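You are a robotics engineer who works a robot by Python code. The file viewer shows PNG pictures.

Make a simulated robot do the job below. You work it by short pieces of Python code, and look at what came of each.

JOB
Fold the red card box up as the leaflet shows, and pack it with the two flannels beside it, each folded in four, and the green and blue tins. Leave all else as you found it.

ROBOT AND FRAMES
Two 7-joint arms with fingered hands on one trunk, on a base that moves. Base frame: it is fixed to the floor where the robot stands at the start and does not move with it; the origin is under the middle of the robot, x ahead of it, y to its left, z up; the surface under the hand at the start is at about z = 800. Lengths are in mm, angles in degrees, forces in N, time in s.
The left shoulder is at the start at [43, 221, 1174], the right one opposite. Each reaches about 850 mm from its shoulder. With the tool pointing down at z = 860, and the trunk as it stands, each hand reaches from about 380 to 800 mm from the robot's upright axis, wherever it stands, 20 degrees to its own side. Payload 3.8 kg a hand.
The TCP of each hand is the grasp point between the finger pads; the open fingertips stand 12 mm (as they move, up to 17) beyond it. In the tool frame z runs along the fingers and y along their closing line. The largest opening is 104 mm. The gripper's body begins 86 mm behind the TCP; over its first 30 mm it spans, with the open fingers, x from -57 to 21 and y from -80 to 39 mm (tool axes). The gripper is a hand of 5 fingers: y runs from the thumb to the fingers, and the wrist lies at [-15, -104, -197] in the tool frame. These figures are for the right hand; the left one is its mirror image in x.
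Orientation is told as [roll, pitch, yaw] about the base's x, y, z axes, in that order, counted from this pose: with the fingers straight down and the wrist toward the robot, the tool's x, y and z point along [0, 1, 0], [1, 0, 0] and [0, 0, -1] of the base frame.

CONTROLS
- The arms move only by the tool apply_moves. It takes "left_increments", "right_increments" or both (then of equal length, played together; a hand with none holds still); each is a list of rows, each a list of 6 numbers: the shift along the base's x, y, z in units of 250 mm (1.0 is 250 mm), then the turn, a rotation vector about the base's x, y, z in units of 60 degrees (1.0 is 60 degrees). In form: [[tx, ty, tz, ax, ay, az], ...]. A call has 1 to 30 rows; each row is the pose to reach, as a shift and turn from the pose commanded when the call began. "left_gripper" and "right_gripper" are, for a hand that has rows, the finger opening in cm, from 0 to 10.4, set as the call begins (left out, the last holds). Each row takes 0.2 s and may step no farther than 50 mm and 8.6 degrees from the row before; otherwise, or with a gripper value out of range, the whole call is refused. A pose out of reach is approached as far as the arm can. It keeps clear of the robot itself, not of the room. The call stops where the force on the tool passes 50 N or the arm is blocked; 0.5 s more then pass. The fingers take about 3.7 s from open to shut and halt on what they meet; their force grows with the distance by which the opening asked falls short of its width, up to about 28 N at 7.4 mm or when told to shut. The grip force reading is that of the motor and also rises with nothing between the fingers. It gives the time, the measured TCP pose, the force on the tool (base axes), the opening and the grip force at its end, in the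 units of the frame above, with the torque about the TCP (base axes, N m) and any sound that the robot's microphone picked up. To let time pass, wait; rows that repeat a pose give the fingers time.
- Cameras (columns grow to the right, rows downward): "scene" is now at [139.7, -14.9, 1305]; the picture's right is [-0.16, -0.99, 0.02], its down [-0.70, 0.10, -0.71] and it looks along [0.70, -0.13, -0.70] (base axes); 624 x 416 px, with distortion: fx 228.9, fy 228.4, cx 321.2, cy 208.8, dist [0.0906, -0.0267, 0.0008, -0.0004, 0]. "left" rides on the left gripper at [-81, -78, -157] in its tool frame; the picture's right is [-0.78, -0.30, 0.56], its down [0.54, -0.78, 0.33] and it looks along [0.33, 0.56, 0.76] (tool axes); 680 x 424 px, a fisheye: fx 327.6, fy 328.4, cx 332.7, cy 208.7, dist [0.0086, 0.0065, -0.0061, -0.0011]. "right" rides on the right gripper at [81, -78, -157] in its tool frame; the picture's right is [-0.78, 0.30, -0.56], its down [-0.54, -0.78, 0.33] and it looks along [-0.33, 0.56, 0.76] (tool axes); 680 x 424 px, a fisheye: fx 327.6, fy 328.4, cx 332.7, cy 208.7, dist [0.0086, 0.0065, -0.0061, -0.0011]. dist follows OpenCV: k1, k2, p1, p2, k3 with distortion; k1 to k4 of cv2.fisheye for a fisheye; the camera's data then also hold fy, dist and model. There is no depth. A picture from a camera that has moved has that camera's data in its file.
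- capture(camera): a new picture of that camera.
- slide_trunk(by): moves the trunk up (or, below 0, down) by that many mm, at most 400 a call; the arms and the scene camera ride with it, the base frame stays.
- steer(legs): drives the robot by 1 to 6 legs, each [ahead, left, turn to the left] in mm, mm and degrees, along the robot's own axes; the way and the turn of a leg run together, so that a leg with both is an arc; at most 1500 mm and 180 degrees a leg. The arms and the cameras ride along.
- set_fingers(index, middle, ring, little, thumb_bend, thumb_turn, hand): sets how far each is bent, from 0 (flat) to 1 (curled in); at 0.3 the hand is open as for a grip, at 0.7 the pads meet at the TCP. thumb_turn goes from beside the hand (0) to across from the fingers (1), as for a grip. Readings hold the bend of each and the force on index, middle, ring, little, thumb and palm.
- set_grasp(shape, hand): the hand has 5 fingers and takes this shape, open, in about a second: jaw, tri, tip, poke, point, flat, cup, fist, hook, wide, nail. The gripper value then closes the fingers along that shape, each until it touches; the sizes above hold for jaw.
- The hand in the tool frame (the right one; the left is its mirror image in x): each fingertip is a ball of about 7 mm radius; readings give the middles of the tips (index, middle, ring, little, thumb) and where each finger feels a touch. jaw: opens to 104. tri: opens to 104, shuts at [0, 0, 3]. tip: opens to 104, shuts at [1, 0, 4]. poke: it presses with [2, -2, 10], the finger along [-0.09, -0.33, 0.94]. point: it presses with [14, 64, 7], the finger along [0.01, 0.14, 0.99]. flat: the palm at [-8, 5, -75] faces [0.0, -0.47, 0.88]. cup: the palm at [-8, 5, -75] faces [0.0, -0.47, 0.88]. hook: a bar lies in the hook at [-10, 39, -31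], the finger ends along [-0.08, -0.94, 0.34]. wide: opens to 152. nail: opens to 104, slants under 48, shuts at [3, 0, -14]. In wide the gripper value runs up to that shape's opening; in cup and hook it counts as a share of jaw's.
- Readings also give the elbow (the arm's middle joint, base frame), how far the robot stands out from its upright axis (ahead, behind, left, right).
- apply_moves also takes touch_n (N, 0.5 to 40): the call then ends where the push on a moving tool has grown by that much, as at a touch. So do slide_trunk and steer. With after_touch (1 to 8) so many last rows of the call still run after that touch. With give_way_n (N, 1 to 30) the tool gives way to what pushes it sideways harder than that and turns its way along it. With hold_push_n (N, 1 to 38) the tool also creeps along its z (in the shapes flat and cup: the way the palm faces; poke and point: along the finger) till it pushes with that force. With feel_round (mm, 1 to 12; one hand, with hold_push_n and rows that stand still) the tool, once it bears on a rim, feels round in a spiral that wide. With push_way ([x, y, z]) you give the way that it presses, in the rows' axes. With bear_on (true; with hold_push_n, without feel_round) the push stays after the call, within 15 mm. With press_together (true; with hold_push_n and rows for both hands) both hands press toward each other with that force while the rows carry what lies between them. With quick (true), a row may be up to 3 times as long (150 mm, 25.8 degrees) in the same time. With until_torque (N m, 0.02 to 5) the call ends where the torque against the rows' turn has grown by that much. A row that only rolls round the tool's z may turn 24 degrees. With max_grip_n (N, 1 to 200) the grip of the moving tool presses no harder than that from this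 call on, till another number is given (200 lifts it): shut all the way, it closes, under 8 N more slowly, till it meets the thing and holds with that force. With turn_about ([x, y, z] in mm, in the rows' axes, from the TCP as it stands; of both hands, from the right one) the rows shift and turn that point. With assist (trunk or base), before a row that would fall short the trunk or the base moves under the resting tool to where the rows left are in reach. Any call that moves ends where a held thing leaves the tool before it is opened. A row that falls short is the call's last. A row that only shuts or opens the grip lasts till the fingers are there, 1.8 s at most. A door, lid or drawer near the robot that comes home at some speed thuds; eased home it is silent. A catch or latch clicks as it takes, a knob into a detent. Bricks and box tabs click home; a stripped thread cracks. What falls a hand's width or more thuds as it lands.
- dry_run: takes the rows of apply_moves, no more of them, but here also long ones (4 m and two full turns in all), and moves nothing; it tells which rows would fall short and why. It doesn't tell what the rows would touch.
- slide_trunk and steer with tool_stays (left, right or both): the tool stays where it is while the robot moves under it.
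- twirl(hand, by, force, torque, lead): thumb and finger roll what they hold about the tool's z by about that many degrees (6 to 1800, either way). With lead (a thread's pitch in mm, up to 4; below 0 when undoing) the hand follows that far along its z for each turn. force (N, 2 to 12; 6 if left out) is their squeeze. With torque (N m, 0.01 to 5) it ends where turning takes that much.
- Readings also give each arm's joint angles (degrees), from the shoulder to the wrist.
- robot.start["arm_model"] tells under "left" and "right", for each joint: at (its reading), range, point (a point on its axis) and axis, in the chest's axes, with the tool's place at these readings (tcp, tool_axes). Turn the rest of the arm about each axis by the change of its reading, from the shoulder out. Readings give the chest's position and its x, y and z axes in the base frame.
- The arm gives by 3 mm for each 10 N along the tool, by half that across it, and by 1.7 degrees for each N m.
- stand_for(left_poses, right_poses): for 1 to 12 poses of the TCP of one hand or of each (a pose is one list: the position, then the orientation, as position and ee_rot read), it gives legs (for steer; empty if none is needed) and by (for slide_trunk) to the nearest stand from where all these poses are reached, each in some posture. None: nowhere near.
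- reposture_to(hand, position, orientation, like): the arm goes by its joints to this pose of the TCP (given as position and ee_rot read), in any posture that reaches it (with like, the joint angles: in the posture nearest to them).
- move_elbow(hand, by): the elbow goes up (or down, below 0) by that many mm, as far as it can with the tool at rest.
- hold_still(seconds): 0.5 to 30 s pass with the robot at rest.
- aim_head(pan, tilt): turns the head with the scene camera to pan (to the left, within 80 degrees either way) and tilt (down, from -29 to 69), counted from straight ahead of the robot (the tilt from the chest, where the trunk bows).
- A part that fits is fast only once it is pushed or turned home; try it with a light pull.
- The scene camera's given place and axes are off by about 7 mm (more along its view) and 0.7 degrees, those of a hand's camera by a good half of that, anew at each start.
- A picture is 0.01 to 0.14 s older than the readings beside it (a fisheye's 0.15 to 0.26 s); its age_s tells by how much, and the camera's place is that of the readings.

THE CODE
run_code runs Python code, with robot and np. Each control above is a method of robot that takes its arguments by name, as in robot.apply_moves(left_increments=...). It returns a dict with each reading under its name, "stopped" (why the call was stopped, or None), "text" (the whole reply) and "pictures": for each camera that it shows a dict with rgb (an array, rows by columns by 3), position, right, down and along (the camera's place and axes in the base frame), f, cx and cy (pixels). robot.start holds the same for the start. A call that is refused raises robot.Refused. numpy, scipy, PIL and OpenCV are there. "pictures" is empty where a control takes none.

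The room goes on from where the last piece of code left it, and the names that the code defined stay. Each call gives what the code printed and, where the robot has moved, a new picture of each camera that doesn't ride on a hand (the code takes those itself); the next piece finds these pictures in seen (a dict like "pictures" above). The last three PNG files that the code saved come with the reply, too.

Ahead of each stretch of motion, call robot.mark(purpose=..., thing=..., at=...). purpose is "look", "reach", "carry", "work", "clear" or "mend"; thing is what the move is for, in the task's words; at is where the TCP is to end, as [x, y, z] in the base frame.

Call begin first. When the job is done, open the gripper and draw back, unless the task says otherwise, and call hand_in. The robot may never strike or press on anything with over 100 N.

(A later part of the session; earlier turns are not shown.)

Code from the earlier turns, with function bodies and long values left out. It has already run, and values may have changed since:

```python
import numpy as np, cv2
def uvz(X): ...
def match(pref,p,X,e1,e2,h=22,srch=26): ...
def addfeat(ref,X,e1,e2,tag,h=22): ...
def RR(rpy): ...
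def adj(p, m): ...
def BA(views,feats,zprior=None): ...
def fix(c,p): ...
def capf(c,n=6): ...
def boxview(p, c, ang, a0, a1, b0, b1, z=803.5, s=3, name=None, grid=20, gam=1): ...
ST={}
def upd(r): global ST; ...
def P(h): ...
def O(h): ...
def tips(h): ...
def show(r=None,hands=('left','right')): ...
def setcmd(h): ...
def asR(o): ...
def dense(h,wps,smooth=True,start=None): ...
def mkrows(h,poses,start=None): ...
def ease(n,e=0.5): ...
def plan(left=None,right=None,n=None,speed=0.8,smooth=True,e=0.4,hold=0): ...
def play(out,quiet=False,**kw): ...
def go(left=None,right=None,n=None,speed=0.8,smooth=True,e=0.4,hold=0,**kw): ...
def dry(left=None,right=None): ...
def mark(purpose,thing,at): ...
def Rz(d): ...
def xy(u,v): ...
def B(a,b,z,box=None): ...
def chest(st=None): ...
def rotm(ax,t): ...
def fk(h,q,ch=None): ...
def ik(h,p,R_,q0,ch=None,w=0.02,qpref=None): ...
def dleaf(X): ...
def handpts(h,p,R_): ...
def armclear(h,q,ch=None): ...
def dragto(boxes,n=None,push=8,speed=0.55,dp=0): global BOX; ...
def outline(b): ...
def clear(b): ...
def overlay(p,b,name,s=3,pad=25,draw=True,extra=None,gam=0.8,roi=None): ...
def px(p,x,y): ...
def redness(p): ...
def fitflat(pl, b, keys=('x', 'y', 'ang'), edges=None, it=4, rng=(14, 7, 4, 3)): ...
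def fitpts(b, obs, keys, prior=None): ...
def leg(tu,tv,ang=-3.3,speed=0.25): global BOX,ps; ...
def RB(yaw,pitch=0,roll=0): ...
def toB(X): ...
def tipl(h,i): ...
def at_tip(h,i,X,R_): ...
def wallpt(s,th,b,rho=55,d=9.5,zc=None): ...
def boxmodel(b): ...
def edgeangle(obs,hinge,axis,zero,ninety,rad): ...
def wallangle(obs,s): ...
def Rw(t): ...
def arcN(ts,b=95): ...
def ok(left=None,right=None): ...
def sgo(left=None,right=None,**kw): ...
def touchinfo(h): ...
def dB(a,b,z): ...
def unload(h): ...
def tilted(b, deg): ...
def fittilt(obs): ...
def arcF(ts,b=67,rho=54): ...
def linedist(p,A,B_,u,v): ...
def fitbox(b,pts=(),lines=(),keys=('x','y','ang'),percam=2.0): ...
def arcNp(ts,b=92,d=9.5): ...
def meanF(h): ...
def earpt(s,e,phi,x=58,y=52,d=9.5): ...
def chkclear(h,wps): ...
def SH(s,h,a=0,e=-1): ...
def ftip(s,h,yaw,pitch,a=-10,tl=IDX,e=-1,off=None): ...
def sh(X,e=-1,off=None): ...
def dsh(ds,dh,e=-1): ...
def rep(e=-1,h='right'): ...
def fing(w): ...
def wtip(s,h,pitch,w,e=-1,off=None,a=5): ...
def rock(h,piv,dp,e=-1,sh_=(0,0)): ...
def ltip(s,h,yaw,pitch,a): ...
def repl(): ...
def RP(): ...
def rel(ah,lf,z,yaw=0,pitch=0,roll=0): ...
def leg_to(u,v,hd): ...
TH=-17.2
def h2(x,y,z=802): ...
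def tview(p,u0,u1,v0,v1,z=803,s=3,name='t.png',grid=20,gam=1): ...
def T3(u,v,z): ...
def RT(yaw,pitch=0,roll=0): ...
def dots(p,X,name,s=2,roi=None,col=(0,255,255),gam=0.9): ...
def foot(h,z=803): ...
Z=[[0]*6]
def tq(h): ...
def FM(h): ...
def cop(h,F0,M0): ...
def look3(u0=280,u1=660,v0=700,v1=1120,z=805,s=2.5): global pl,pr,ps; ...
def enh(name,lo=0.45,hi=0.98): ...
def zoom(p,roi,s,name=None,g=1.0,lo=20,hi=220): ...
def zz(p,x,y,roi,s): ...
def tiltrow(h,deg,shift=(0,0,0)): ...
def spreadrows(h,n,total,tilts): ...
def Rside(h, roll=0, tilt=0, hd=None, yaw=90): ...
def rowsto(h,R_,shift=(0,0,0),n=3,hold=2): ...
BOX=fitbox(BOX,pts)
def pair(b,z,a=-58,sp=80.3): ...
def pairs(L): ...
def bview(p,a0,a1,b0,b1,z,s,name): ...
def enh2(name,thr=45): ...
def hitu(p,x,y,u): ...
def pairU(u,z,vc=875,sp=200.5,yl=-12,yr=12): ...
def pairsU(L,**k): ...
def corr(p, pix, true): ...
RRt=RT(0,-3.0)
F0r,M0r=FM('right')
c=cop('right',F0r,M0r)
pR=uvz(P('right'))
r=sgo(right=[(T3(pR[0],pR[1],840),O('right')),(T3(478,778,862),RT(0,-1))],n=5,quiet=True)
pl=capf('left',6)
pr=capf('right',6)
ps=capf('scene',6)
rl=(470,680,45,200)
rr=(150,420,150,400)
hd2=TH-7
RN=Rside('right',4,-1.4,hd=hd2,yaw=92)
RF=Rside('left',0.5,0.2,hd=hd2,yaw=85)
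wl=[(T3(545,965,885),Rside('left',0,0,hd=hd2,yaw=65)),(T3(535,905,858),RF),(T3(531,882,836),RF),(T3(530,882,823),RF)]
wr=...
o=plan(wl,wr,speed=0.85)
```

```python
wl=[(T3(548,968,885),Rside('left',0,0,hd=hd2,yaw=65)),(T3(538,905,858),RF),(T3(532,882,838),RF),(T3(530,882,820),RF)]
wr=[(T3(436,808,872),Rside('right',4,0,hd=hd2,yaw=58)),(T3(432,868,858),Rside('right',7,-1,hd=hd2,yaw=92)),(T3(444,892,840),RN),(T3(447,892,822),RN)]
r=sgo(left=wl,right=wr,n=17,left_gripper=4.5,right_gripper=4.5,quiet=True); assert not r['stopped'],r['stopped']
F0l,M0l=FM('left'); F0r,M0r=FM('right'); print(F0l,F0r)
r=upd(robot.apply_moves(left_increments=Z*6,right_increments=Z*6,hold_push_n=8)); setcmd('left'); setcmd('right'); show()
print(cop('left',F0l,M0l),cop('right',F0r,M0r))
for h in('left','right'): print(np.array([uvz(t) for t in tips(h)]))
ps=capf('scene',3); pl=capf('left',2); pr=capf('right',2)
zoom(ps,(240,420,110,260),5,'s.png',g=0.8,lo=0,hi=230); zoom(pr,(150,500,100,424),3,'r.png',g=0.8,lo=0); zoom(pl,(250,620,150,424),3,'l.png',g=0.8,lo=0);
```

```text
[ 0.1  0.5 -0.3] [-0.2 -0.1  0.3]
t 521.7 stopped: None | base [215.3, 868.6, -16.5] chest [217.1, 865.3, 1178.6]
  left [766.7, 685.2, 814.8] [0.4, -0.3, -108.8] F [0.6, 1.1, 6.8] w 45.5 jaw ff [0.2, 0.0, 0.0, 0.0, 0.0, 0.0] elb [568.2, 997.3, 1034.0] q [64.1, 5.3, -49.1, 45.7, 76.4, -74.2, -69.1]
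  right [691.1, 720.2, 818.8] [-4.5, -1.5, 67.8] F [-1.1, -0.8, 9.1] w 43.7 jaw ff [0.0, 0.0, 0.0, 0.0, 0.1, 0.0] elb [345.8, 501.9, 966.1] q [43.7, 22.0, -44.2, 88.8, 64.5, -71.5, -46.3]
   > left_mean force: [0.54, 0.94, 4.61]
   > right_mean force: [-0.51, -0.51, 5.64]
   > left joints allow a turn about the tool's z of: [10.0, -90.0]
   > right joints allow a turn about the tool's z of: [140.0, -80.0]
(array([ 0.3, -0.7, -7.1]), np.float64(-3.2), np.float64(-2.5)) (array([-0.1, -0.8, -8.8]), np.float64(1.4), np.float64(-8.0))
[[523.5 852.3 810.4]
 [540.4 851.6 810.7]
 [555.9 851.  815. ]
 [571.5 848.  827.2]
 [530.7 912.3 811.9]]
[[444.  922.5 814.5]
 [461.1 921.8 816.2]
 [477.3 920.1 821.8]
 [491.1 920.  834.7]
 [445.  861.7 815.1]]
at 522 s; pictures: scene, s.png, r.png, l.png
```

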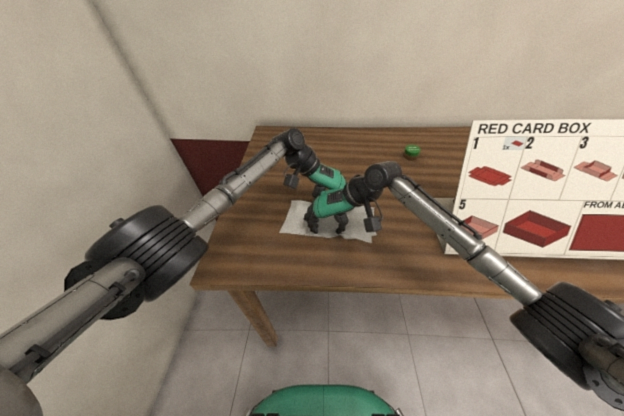

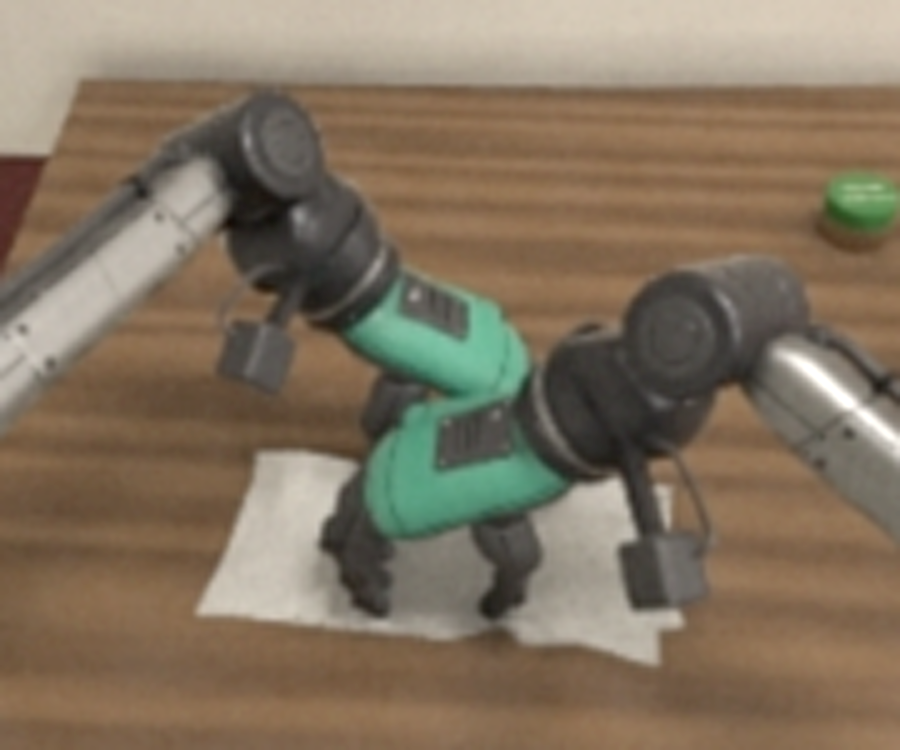

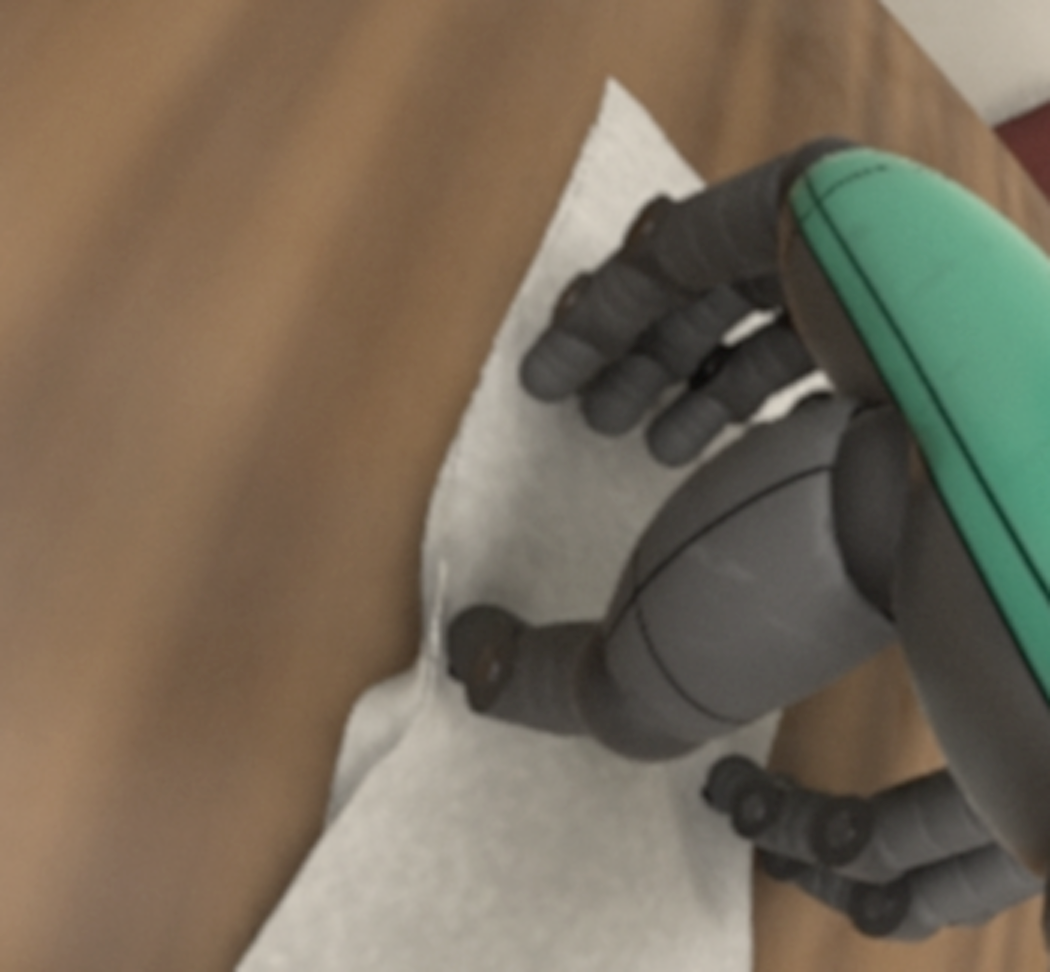

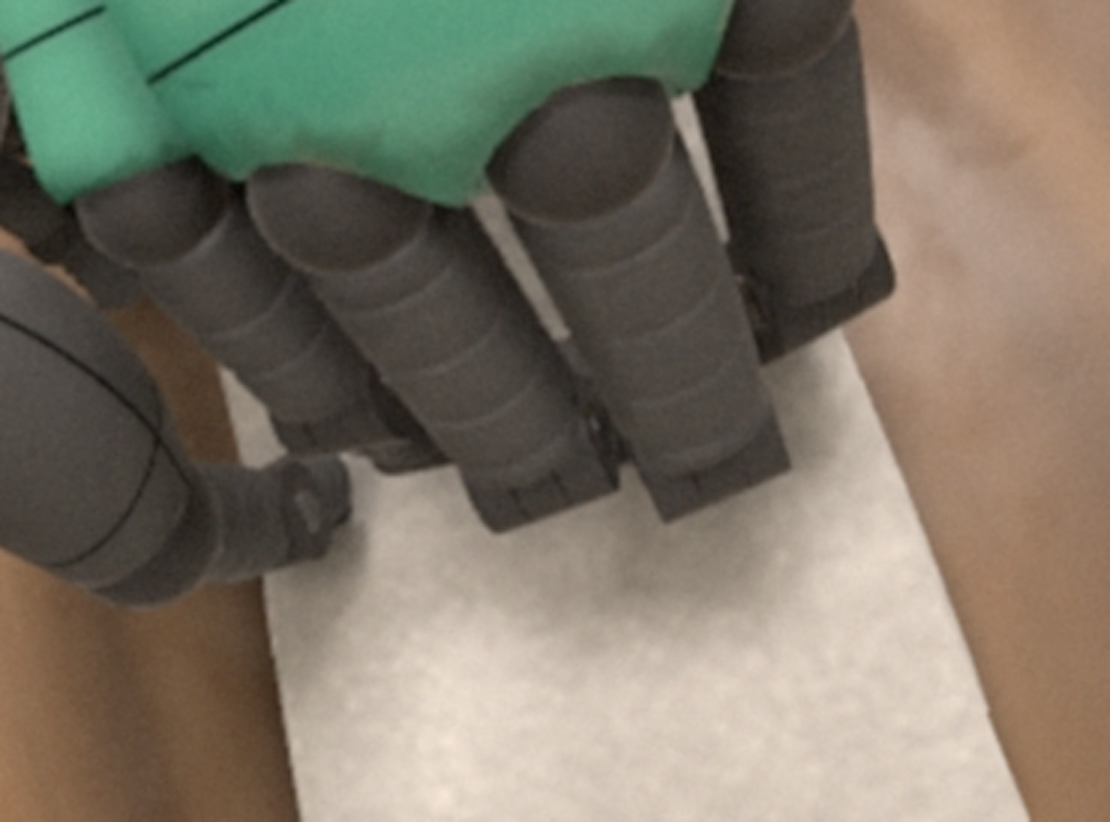

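```python
mark('work','grey flannel: pinch the middle line',P('right'))
r=upd(robot.apply_moves(left_increments=Z*10,right_increments=[tiltrow('right',0.2)]*10,left_gripper=0,right_gripper=0,hold_push_n=8,max_grip_n=18)); setcmd('left'); setcmd('right'); show()
print(cop('left',F0l,M0l),cop('right',F0r,M0r),ST['left_fingertips'],ST['right_fingertips'],ST['left_grasp_force'],ST['right_grasp_force'])
ps=capf('scene',2); pl=capf('left',1); pr=capf('right',1)
tview(ps,380,620,720,1060,z=804,s=3,name='t.png',grid=20); zoom(pr,(150,500,100,424),3,'r.png',g=0.8,lo=0); zoom(pl,(250,620,150,424),3,'l.png',g=0.8,lo=0);
```

```text
t 524.4 stopped: None | base [215.3, 868.6, -16.5] chest [216.8, 865.4, 1178.6]
  left [766.4, 684.7, 815.7] [0.5, -0.1, -108.9] F [-1.3, 2.2, 9.1] w 0.0 jaw ff [0.0, 0.0, 0.0, 0.1, 0.1, 0.1] elb [568.2, 997.3, 1034.0] q [64.1, 5.2, -49.1, 45.7, 76.3, -74.3, -69.0]
  right [692.0, 720.2, 819.4] [-4.5, -1.4, 67.7] F [2.0, -0.3, 8.7] w 0.0 jaw ff [0.0, 0.0, 0.0, 0.0, 0.0, 0.0] elb [346.9, 503.0, 965.9] q [43.9, 21.9, -44.2, 88.7, 64.4, -71.6, -46.2]
   > left_mean force: [-0.31, 0.76, 8.51]
   > right_mean force: [0.73, 0.06, 8.27]
   > left joints allow a turn about the tool's z of: [10.0, -90.0]
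   > right joints allow a turn about the tool's z of: [140.0, -80.0]
(array([-1.8, -1.1, -9.4]), np.float64(-5.3), np.float64(-3.9)) (array([-2.8,  0.9, -8.2]), np.float64(4.1), np.float64(3.1)) [[-4.8, 5.9, 5.1], [10.8, 3.7, 5.0], [27.1, -0.1, -0.3], [43.2, 1.5, -12.3], [-0.7, -9.2, 4.5]] [[7.1, 7.0, 3.9], [-10.1, 2.6, 5.8], [-26.6, -0.1, 0.6], [-42.5, 1.7, -12.2], [-0.2, -10.1, 4.1]] 17.8 17.5
at 525 s; pictures: scene, t.png, r.png, l.png
```

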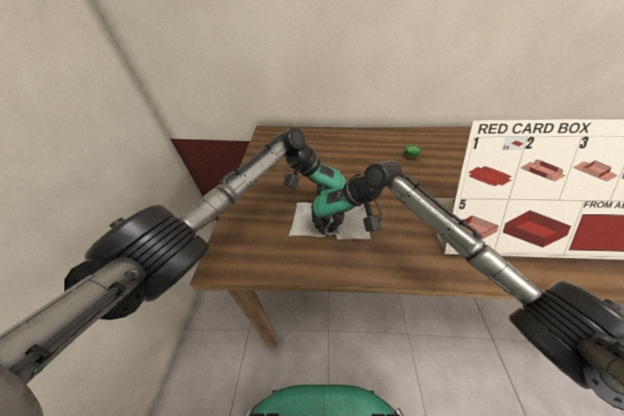

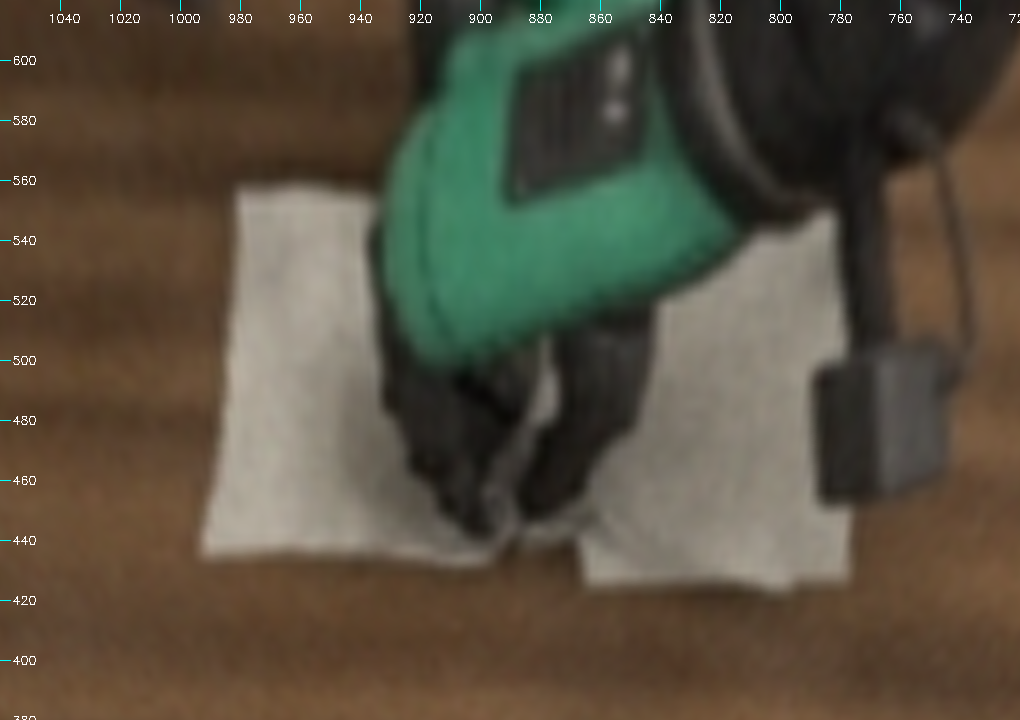

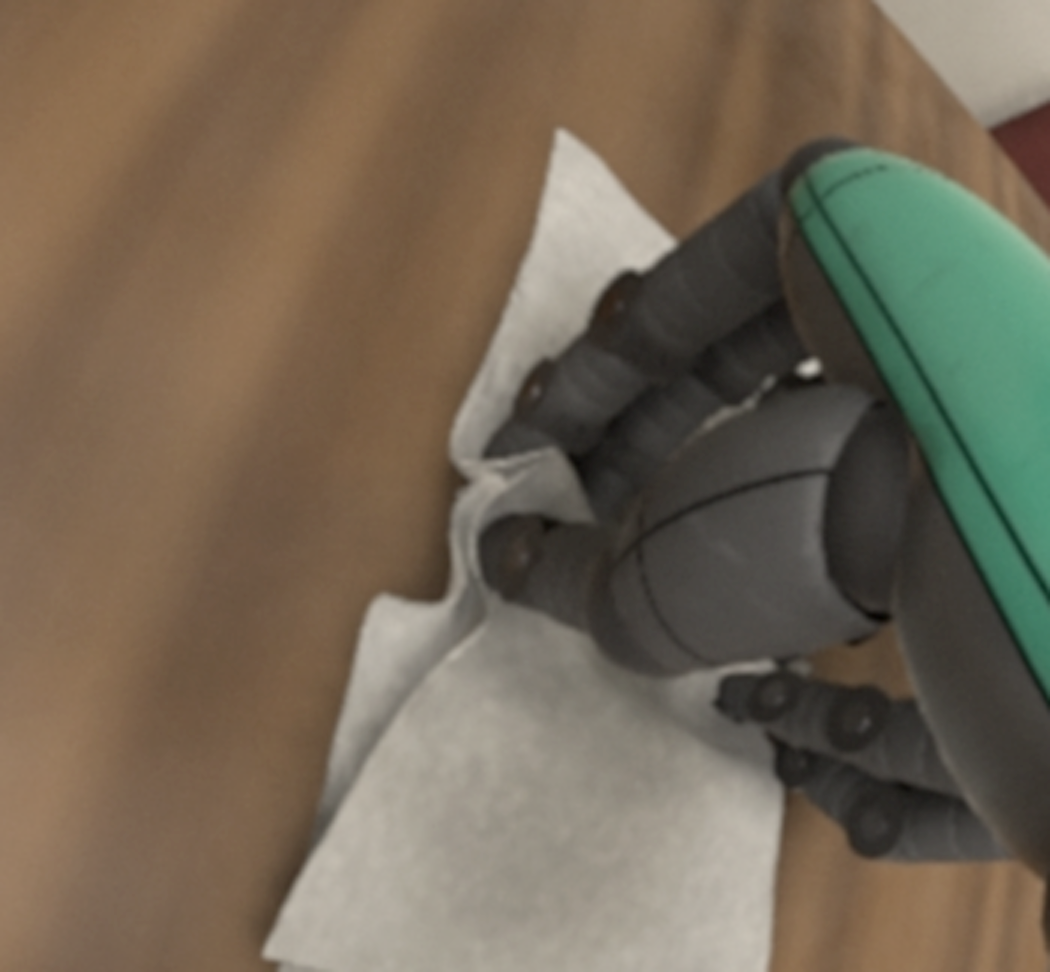

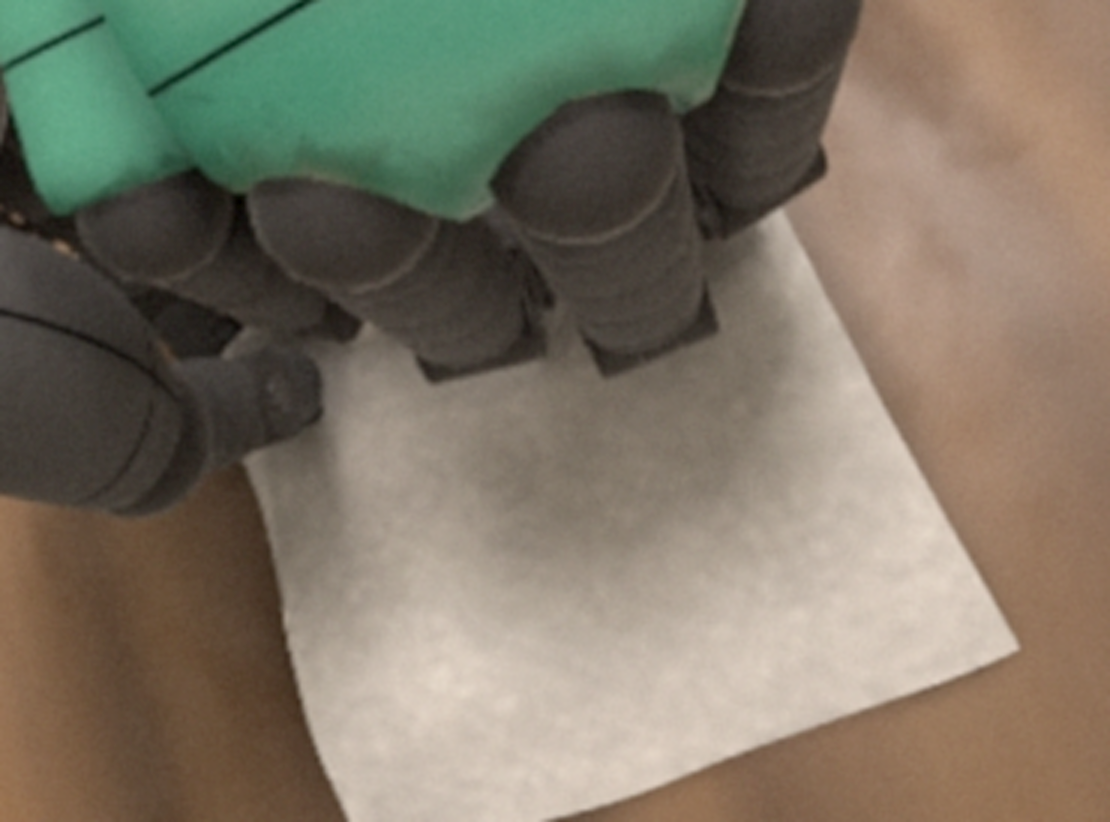

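```python
unload('left');unload('right')
pL,pR=uvz(P('left')),uvz(P('right')); print(pL,pR,np.linalg.norm(pL[:2]-pR[:2]))
def pairR(ah,lf,z,dh=0,sp=81.0,rn=7,rf=3):
    o,hd=RP(); hd2=hd+dh; c=o+Rz(hd)@np.array([ah,lf,z],float)
    return (c+Rz(hd2)@np.array([sp,-1.5,-3.]),Rside('left',rf,0,hd=hd2,yaw=85)),(c+Rz(hd2)@np.array([0,1.5,0.]),Rside('right',rn,0,hd=hd2,yaw=91))
o_,hd_=RP(); print(Rz(-hd_)@(P('right')-o_),Rz(-hd_)@(P('left')-o_))
W=[pairR(499,-10,880,-7,81.5,5,1.5),pairR(492,-8,962,-4)]
wl=[(T3(pL[0]-0.5,pL[1],828),O('left'))]+[w[0] for w in W]; wr=[(T3(pR[0]+0.5,pR[1],831),O('right'))]+[w[1] for w in W]
mark('work','grey flannel: second fold, lift by the middle line',wr[-1][0])
r=sgo(left=wl,right=wr,n=11)
print(ST['left_fingertips'],ST['right_fingertips'])
ps=capf('scene',3); pl=capf('left',1); pr=capf('right',1)
zoom(ps,(270,390,130,240),8,'s.png',g=0.8,lo=0,hi=230); zoom(pr,(150,500,150,424),3,'r.png',g=0.8,lo=0); zoom(pl,(250,620,150,424),3,'l.png',g=0.8,lo=0);
```

```text
[529.7 880.7 815.7] [448.1 892.6 819.4] 82.46314328231736
[499.22  -6.9  819.4 ] [580.64 -19.81 815.7 ]
t 527.2 stopped: None | base [215.3, 868.6, -16.5] chest [218.8, 865.0, 1178.8]
  left [760.9, 692.8, 957.4] [3.0, -0.3, -105.7] F [-0.2, 0.5, -0.5] w 0.0 jaw ff [0.1, 0.1, 0.0, 0.0, 0.0, 0.0] elb [587.2, 1031.2, 1059.0] q [68.9, 12.5, -44.9, 68.0, 75.2, -84.3, -50.0]
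  right [684.8, 722.3, 959.5] [-6.4, 0.4, 70.4] F [0.6, -0.1, -0.1] w 0.0 jaw ff [0.0, 0.1, 0.0, 0.0, 0.0, 0.1] elb [383.0, 489.8, 1008.9] q [55.5, 21.9, -40.5, 98.6, 68.8, -87.0, -35.9]
   > left joints allow a turn about the tool's z of: [40.0, -80.0]
   > right joints allow a turn about the tool's z of: [110.0, -80.0]
[[-1.5, 5.6, 5.0], [9.9, 4.7, 4.9], [27.1, -0.1, -0.3], [43.2, 1.5, -12.3], [-1.6, -8.4, 3.3]] [[8.3, 6.8, 3.6], [-8.5, 4.0, 6.0], [-26.6, -0.1, 0.6], [-42.5, 1.7, -12.2], [0.5, -8.9, 4.1]]
at 527 s; pictures: scene, s.png, r.png, l.png
```

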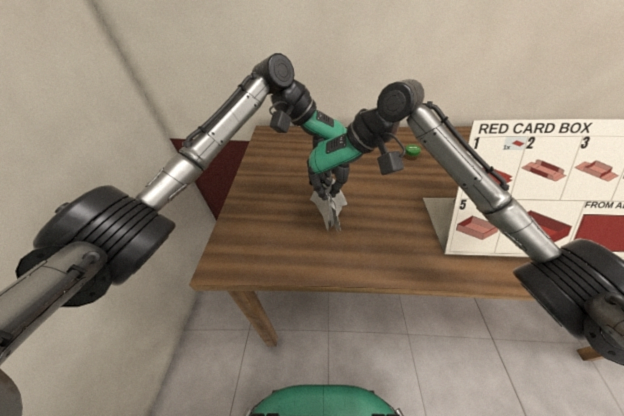

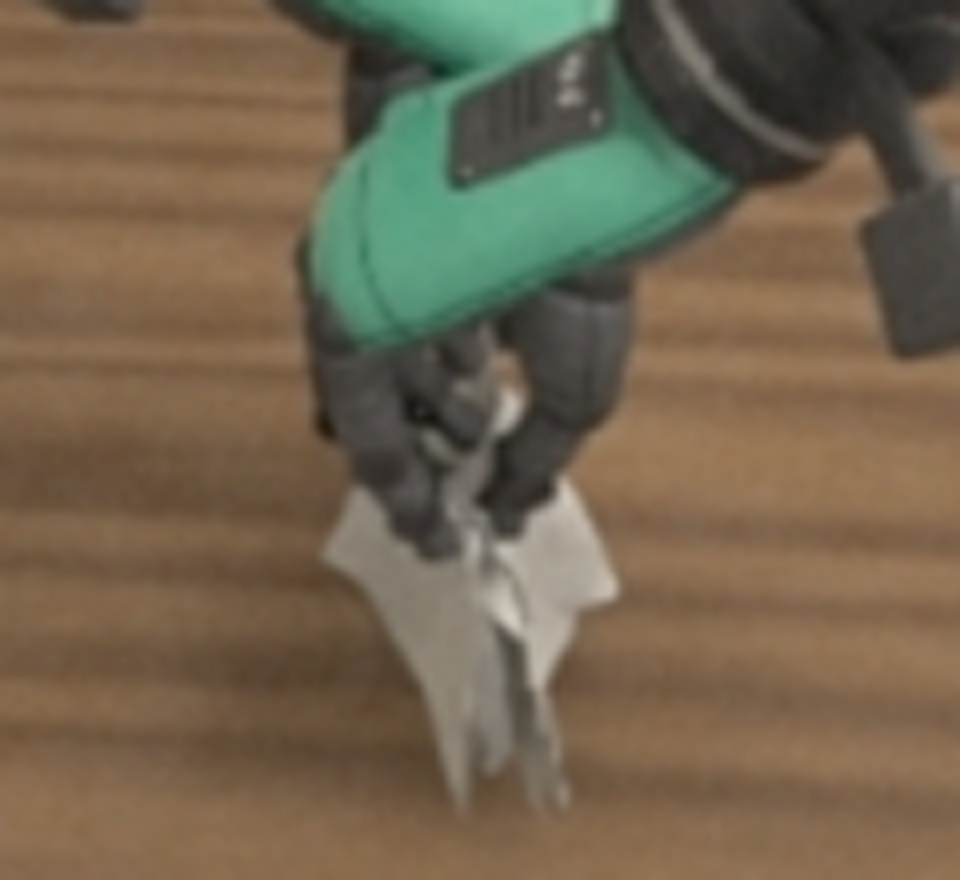

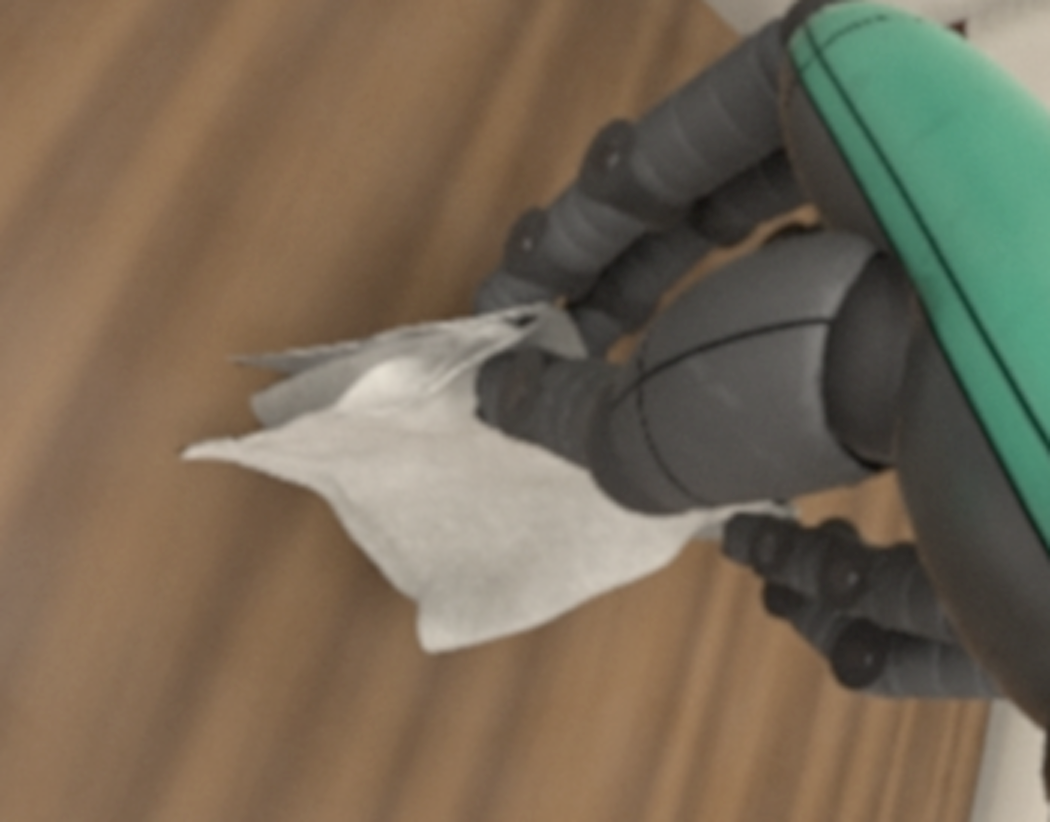

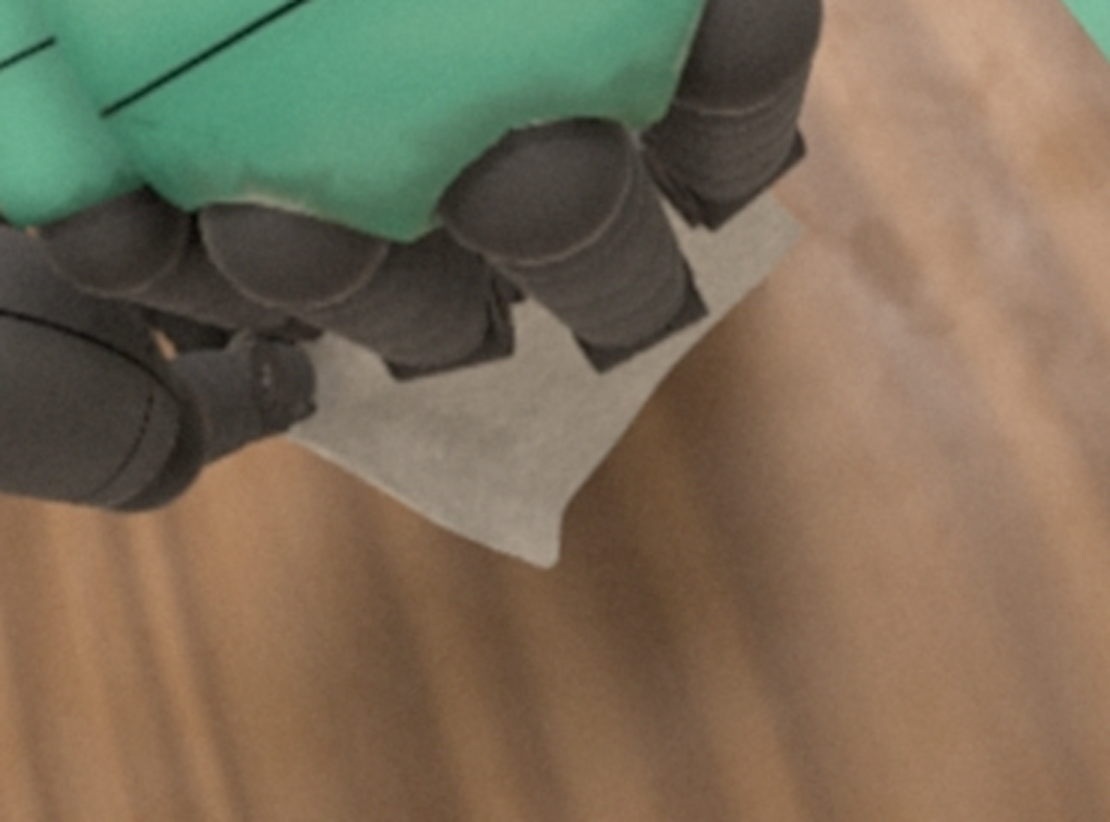

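```python
W=[pairR(460,-5,1010,-2),pairR(403,0,1040,0,rn=9,rf=4)]
wl=[w[0] for w in W]; wr=[w[1] for w in W]
mark('carry','grey flannel, folded in four, to the box',[290,-300,1040])
r=sgo(left=wl,right=wr,n=7,quiet=True)
print(ST['left_contact_force'],ST['right_contact_force'],ST['left_grasp_force'],ST['right_grasp_force'],r['stopped'],ST['left_fingertips'][4],ST['right_fingertips'][4])
assert not r['stopped']
tg=uvz([-152,-280,0]); lg=leg_to(tg[0],tg[1],-1.0); print(lg)
r=upd(robot.steer(legs=[lg])); setcmd('left'); setcmd('right'); show()
print(ST['left_fingertips'],ST['right_fingertips'])
ps=capf('scene',3); pl=capf('left',2); pr=capf('right',2)
overlay(ps,BOX,'s.png',7,roi=(230,410,160,290))
overlay(pr,BOX,'r.png',3,roi=(150,450,120,424))
```

```text
[0.0, 0.6, -0.5] [0.6, 0.0, 0.0] 17.8 17.7 None [-1.6, -8.4, 3.3] [0.5, -8.9, 4.1]
[-188.86387668113585, -1194.7220505188473, 15.5]
t 536.5 stopped: None | base [-154.4, -298.0, -1.5] chest [-153.8, -299.1, 1178.5]
  left [325.7, -308.6, 1035.3] [3.9, -0.4, -86.9] F [-0.5, 0.6, -0.2] w 0.0 jaw ff [0.0, 0.0, 0.1, 0.0, 0.0, 0.0] elb [144.0, 9.0, 1054.9] q [66.4, 22.9, -41.7, 98.2, 77.6, -90.7, -27.6]
  right [244.2, -305.8, 1037.5] [-8.3, 0.4, 89.7] F [0.8, 0.1, -0.1] w 0.0 jaw ff [0.1, 0.0, 0.0, 0.0, 0.1, 0.0] elb [107.1, -626.9, 1021.0] q [57.9, 23.4, -37.5, 117.7, 74.0, -96.1, -22.5]
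[[-1.5, 5.6, 5.0], [9.9, 4.7, 4.9], [27.1, -0.1, -0.3], [43.2, 1.5, -12.3], [-0.7, -8.2, 3.5]] [[8.3, 6.8, 3.6], [-8.5, 4.0, 6.0], [-26.6, -0.1, 0.6], [-42.5, 1.7, -12.2], [0.5, -8.9, 4.1]]
s.png origin 230 160 scale 7
r.png origin 150 120 scale 3
at 537 s; pictures: scene, s.png, r.png
```

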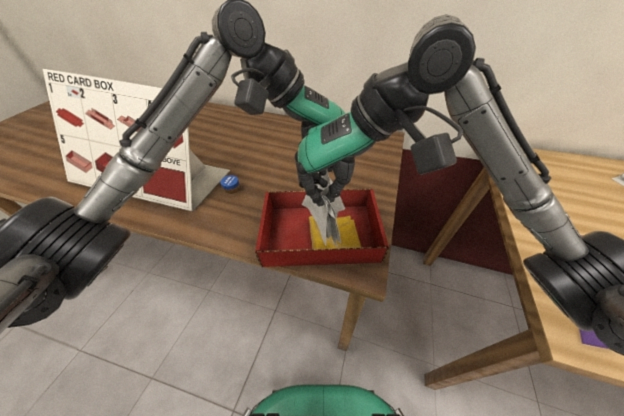

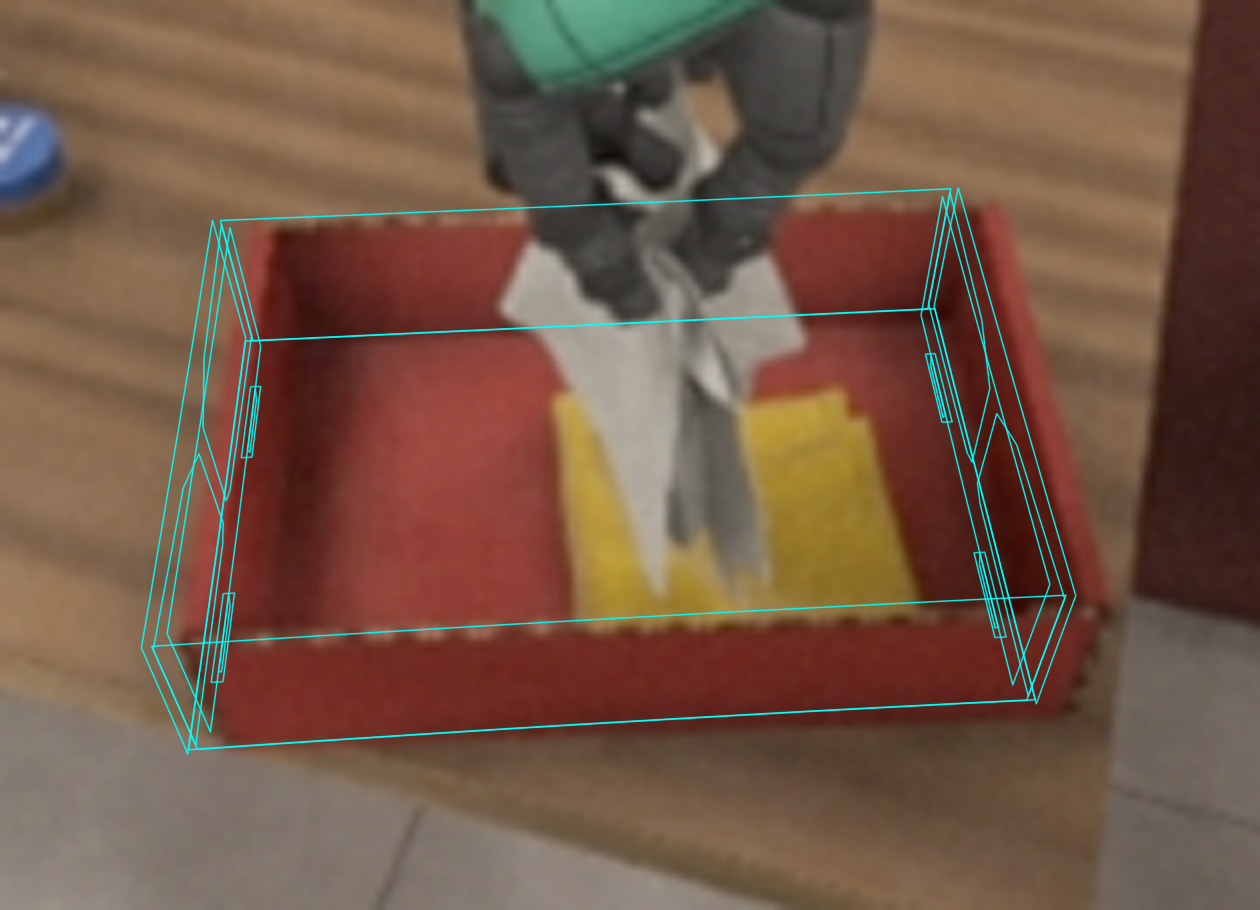

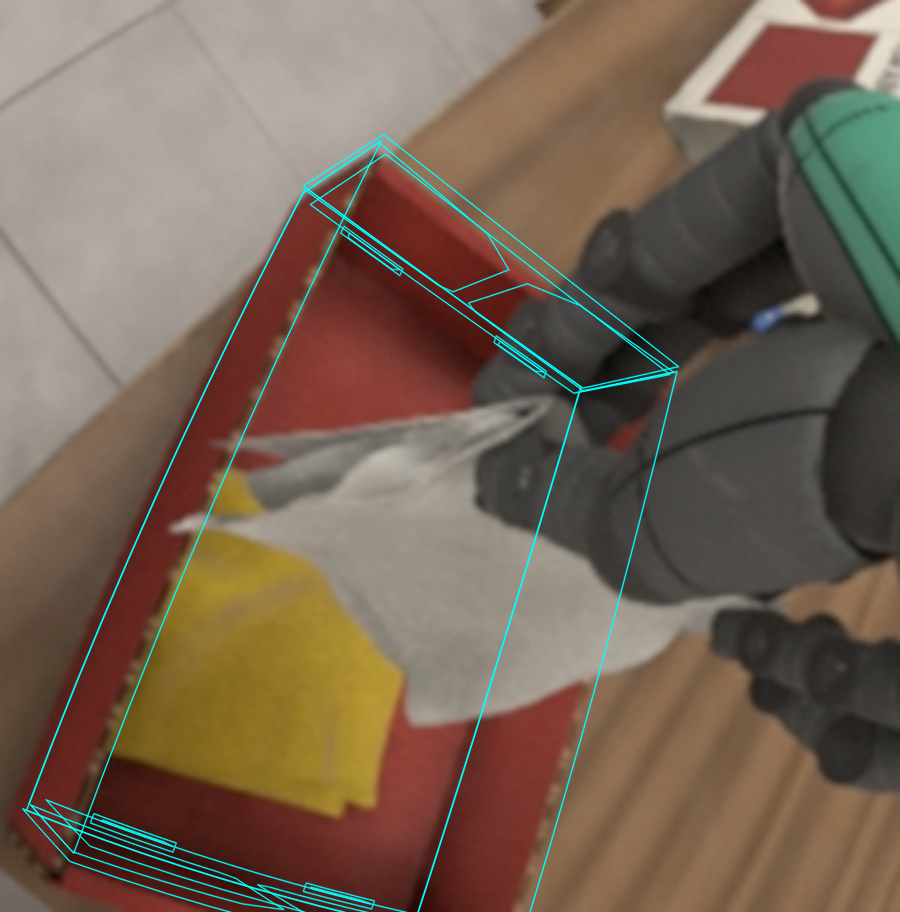

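```python
print(BOX)
print(P('left'),P('right'),O('left'),O('right'))
```

```text
{'c': array([ 340.95, -289.11]), 'ang': np.float64(2.5443219115957167), 'N': 89, 'F': 89, 'NL': 90, 'FL': 90, 'NR': 90, 'FR': 90, 'R': 90, 'IR': 180, 'L': 90, 'IL': 180}
[ 325.7 -308.6 1035.3] [ 244.2 -305.8 1037.5] [[ 1.    0.05  0.07]
 [ 0.05 -1.   -0.  ]
 [ 0.07  0.01 -1.  ]] [[-0.99  0.01  0.14]
 [ 0.    1.   -0.01]
 [-0.14 -0.01 -0.99]]
at 537 s; pictures: none, as the robot has not moved
```

```python
BOXold=dict(BOX)
BOX=fitbox(BOX,[(('N',1),px(ps,190,642)),(('N',2),px(ps,1100,607)),(('F',1),px(ps,272,228)),(('F',2),px(ps,985,203)),(('N',3),px(ps,1068,712)),(('N',1),px(pr,376,162)),(('N',2),px(pr,58,878))])
overlay(ps,BOX,'a.png',s=7,roi=(230,420,160,290))
overlay(pr,BOX,'b.png',s=3,roi=(150,560,120,424))
overlay(pl,BOX,'c.png',s=2,roi=(0,680,0,424))
print(BOX)
```

```text
{'x': 340.7, 'y': -301.5, 'ang': 1.6} off {'right': [0.9, 1.0, 0.0], 'scene': [-0.9, -1.0, -2.0]} res [ 0.3  0.4  0.7  0.1 -1.6 -1.   0.6 -0.8 -0.9 -0.1  0.2  0.1 -0.4  0.1]
a.png origin 230 160 scale 7
b.png origin 150 120 scale 3
c.png origin 0 0 scale 2
{'c': array([ 340.7, -301.5]), 'ang': np.float64(1.582983686238265), 'N': 89, 'F': 89, 'NL': 90, 'FL': 90, 'NR': 90, 'FR': 90, 'R': 90, 'IR': 180, 'L': 90, 'IL': 180}
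at 537 s; pictures: a.png, b.png, c.png
```

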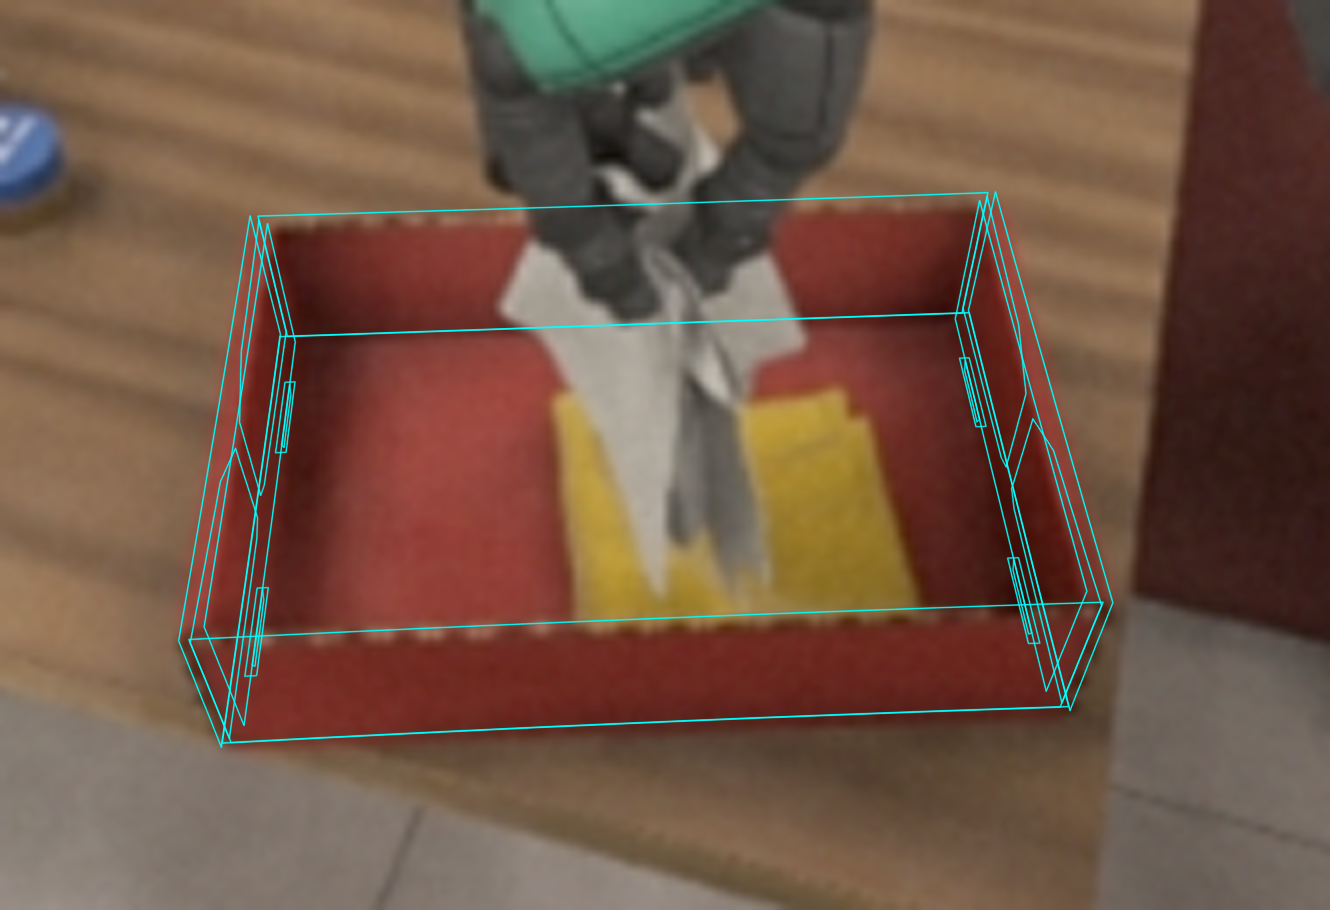

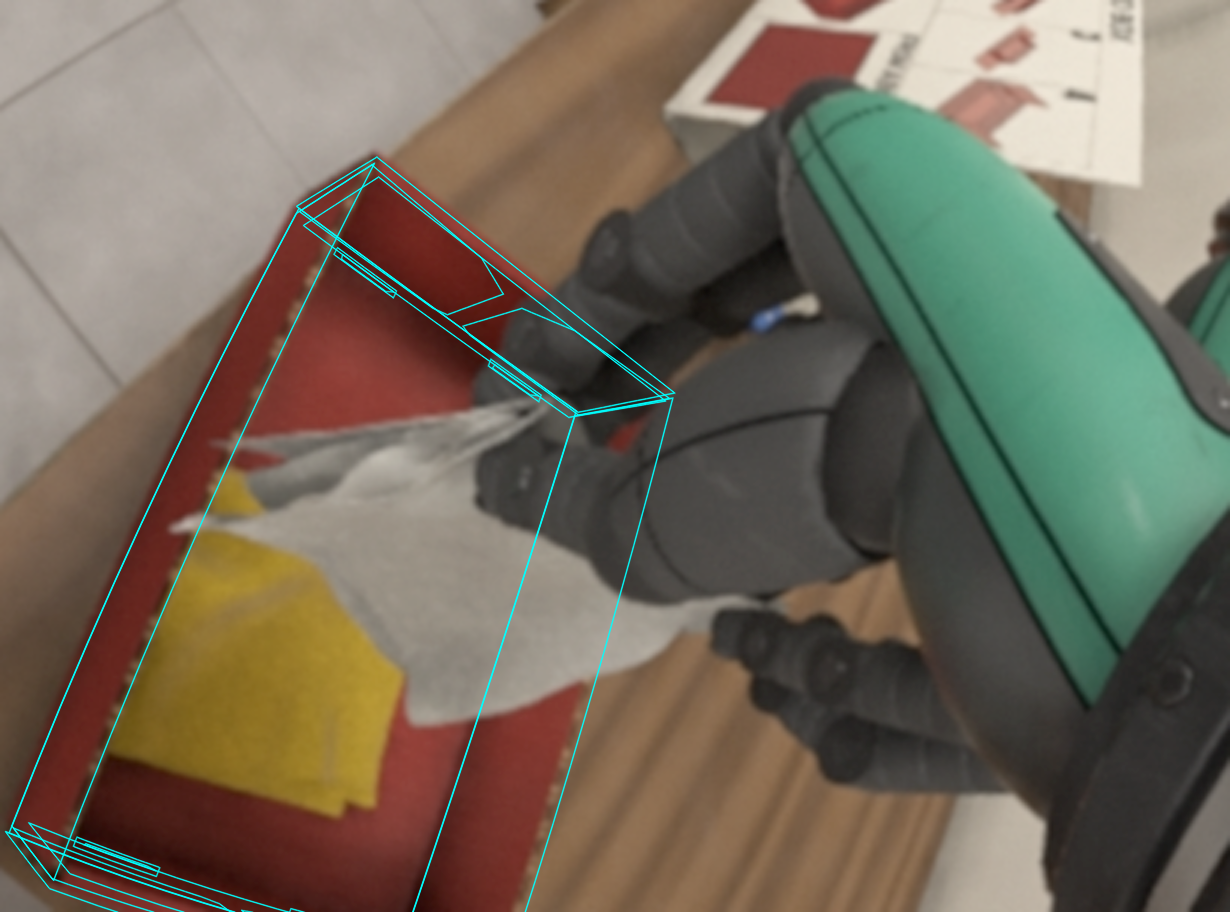

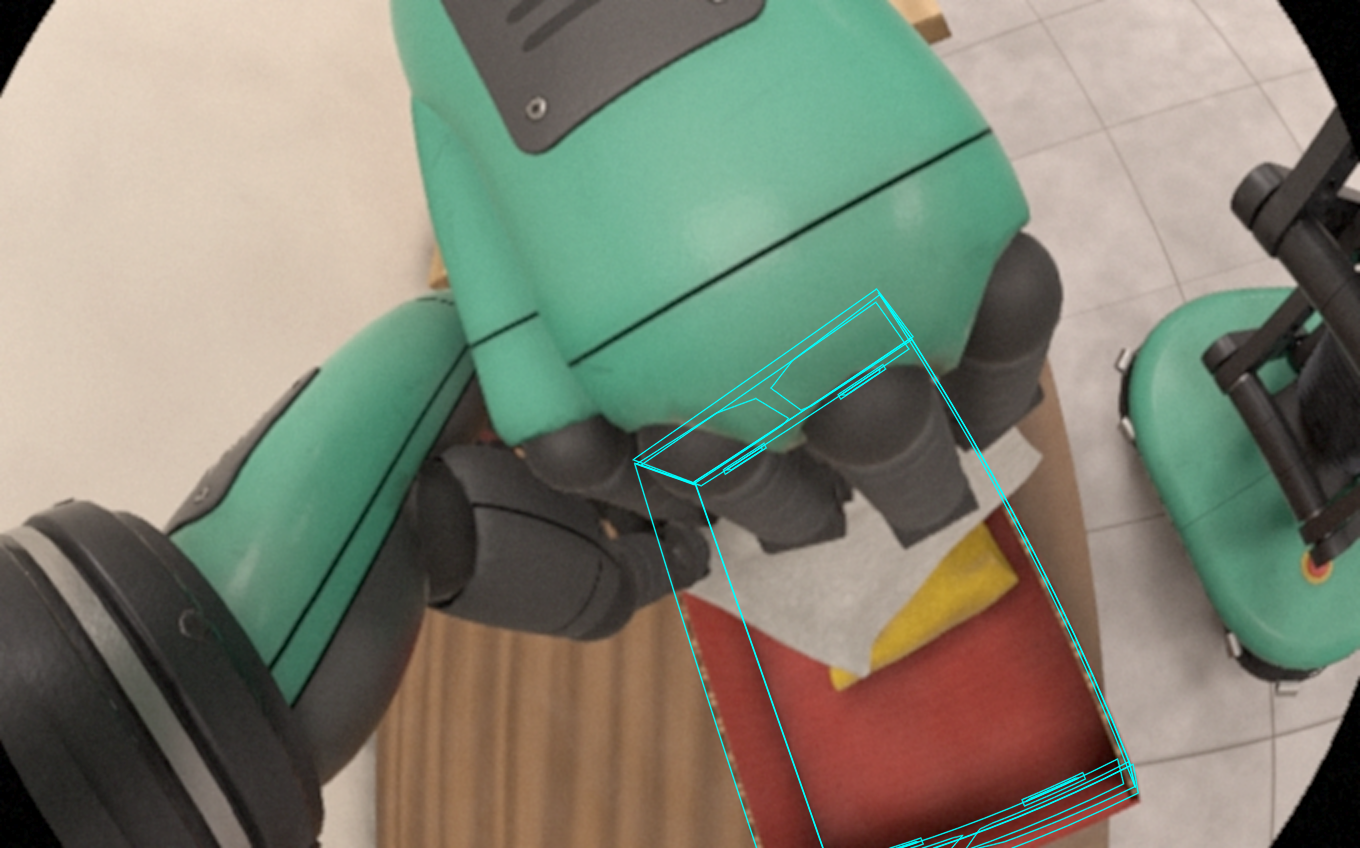

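```python
print(toB(P('left')),toB(P('right')))
hdB=BOX['ang']; RF=Rside('left',3,0,hd=hdB,yaw=85); RN=Rside('right',7,0,hd=hdB,yaw=90)
L1=[(-120,1022),(-185,1005),(-203,965),(-198,938),(-140,930)]
wl,wr=pairs(L1)
print(ok(wl,wr))
L2=L1+[(-95,895),(-55,862),(-15,840),(0,838)]
wl2,wr2=pairs(L2)
print(ok(wl2,wr2))
```

```text
[[ -15.2   -6.7 1035.3]] [[ -96.6   -1.6 1037.5]]
True
True
at 537 s; pictures: scene
```

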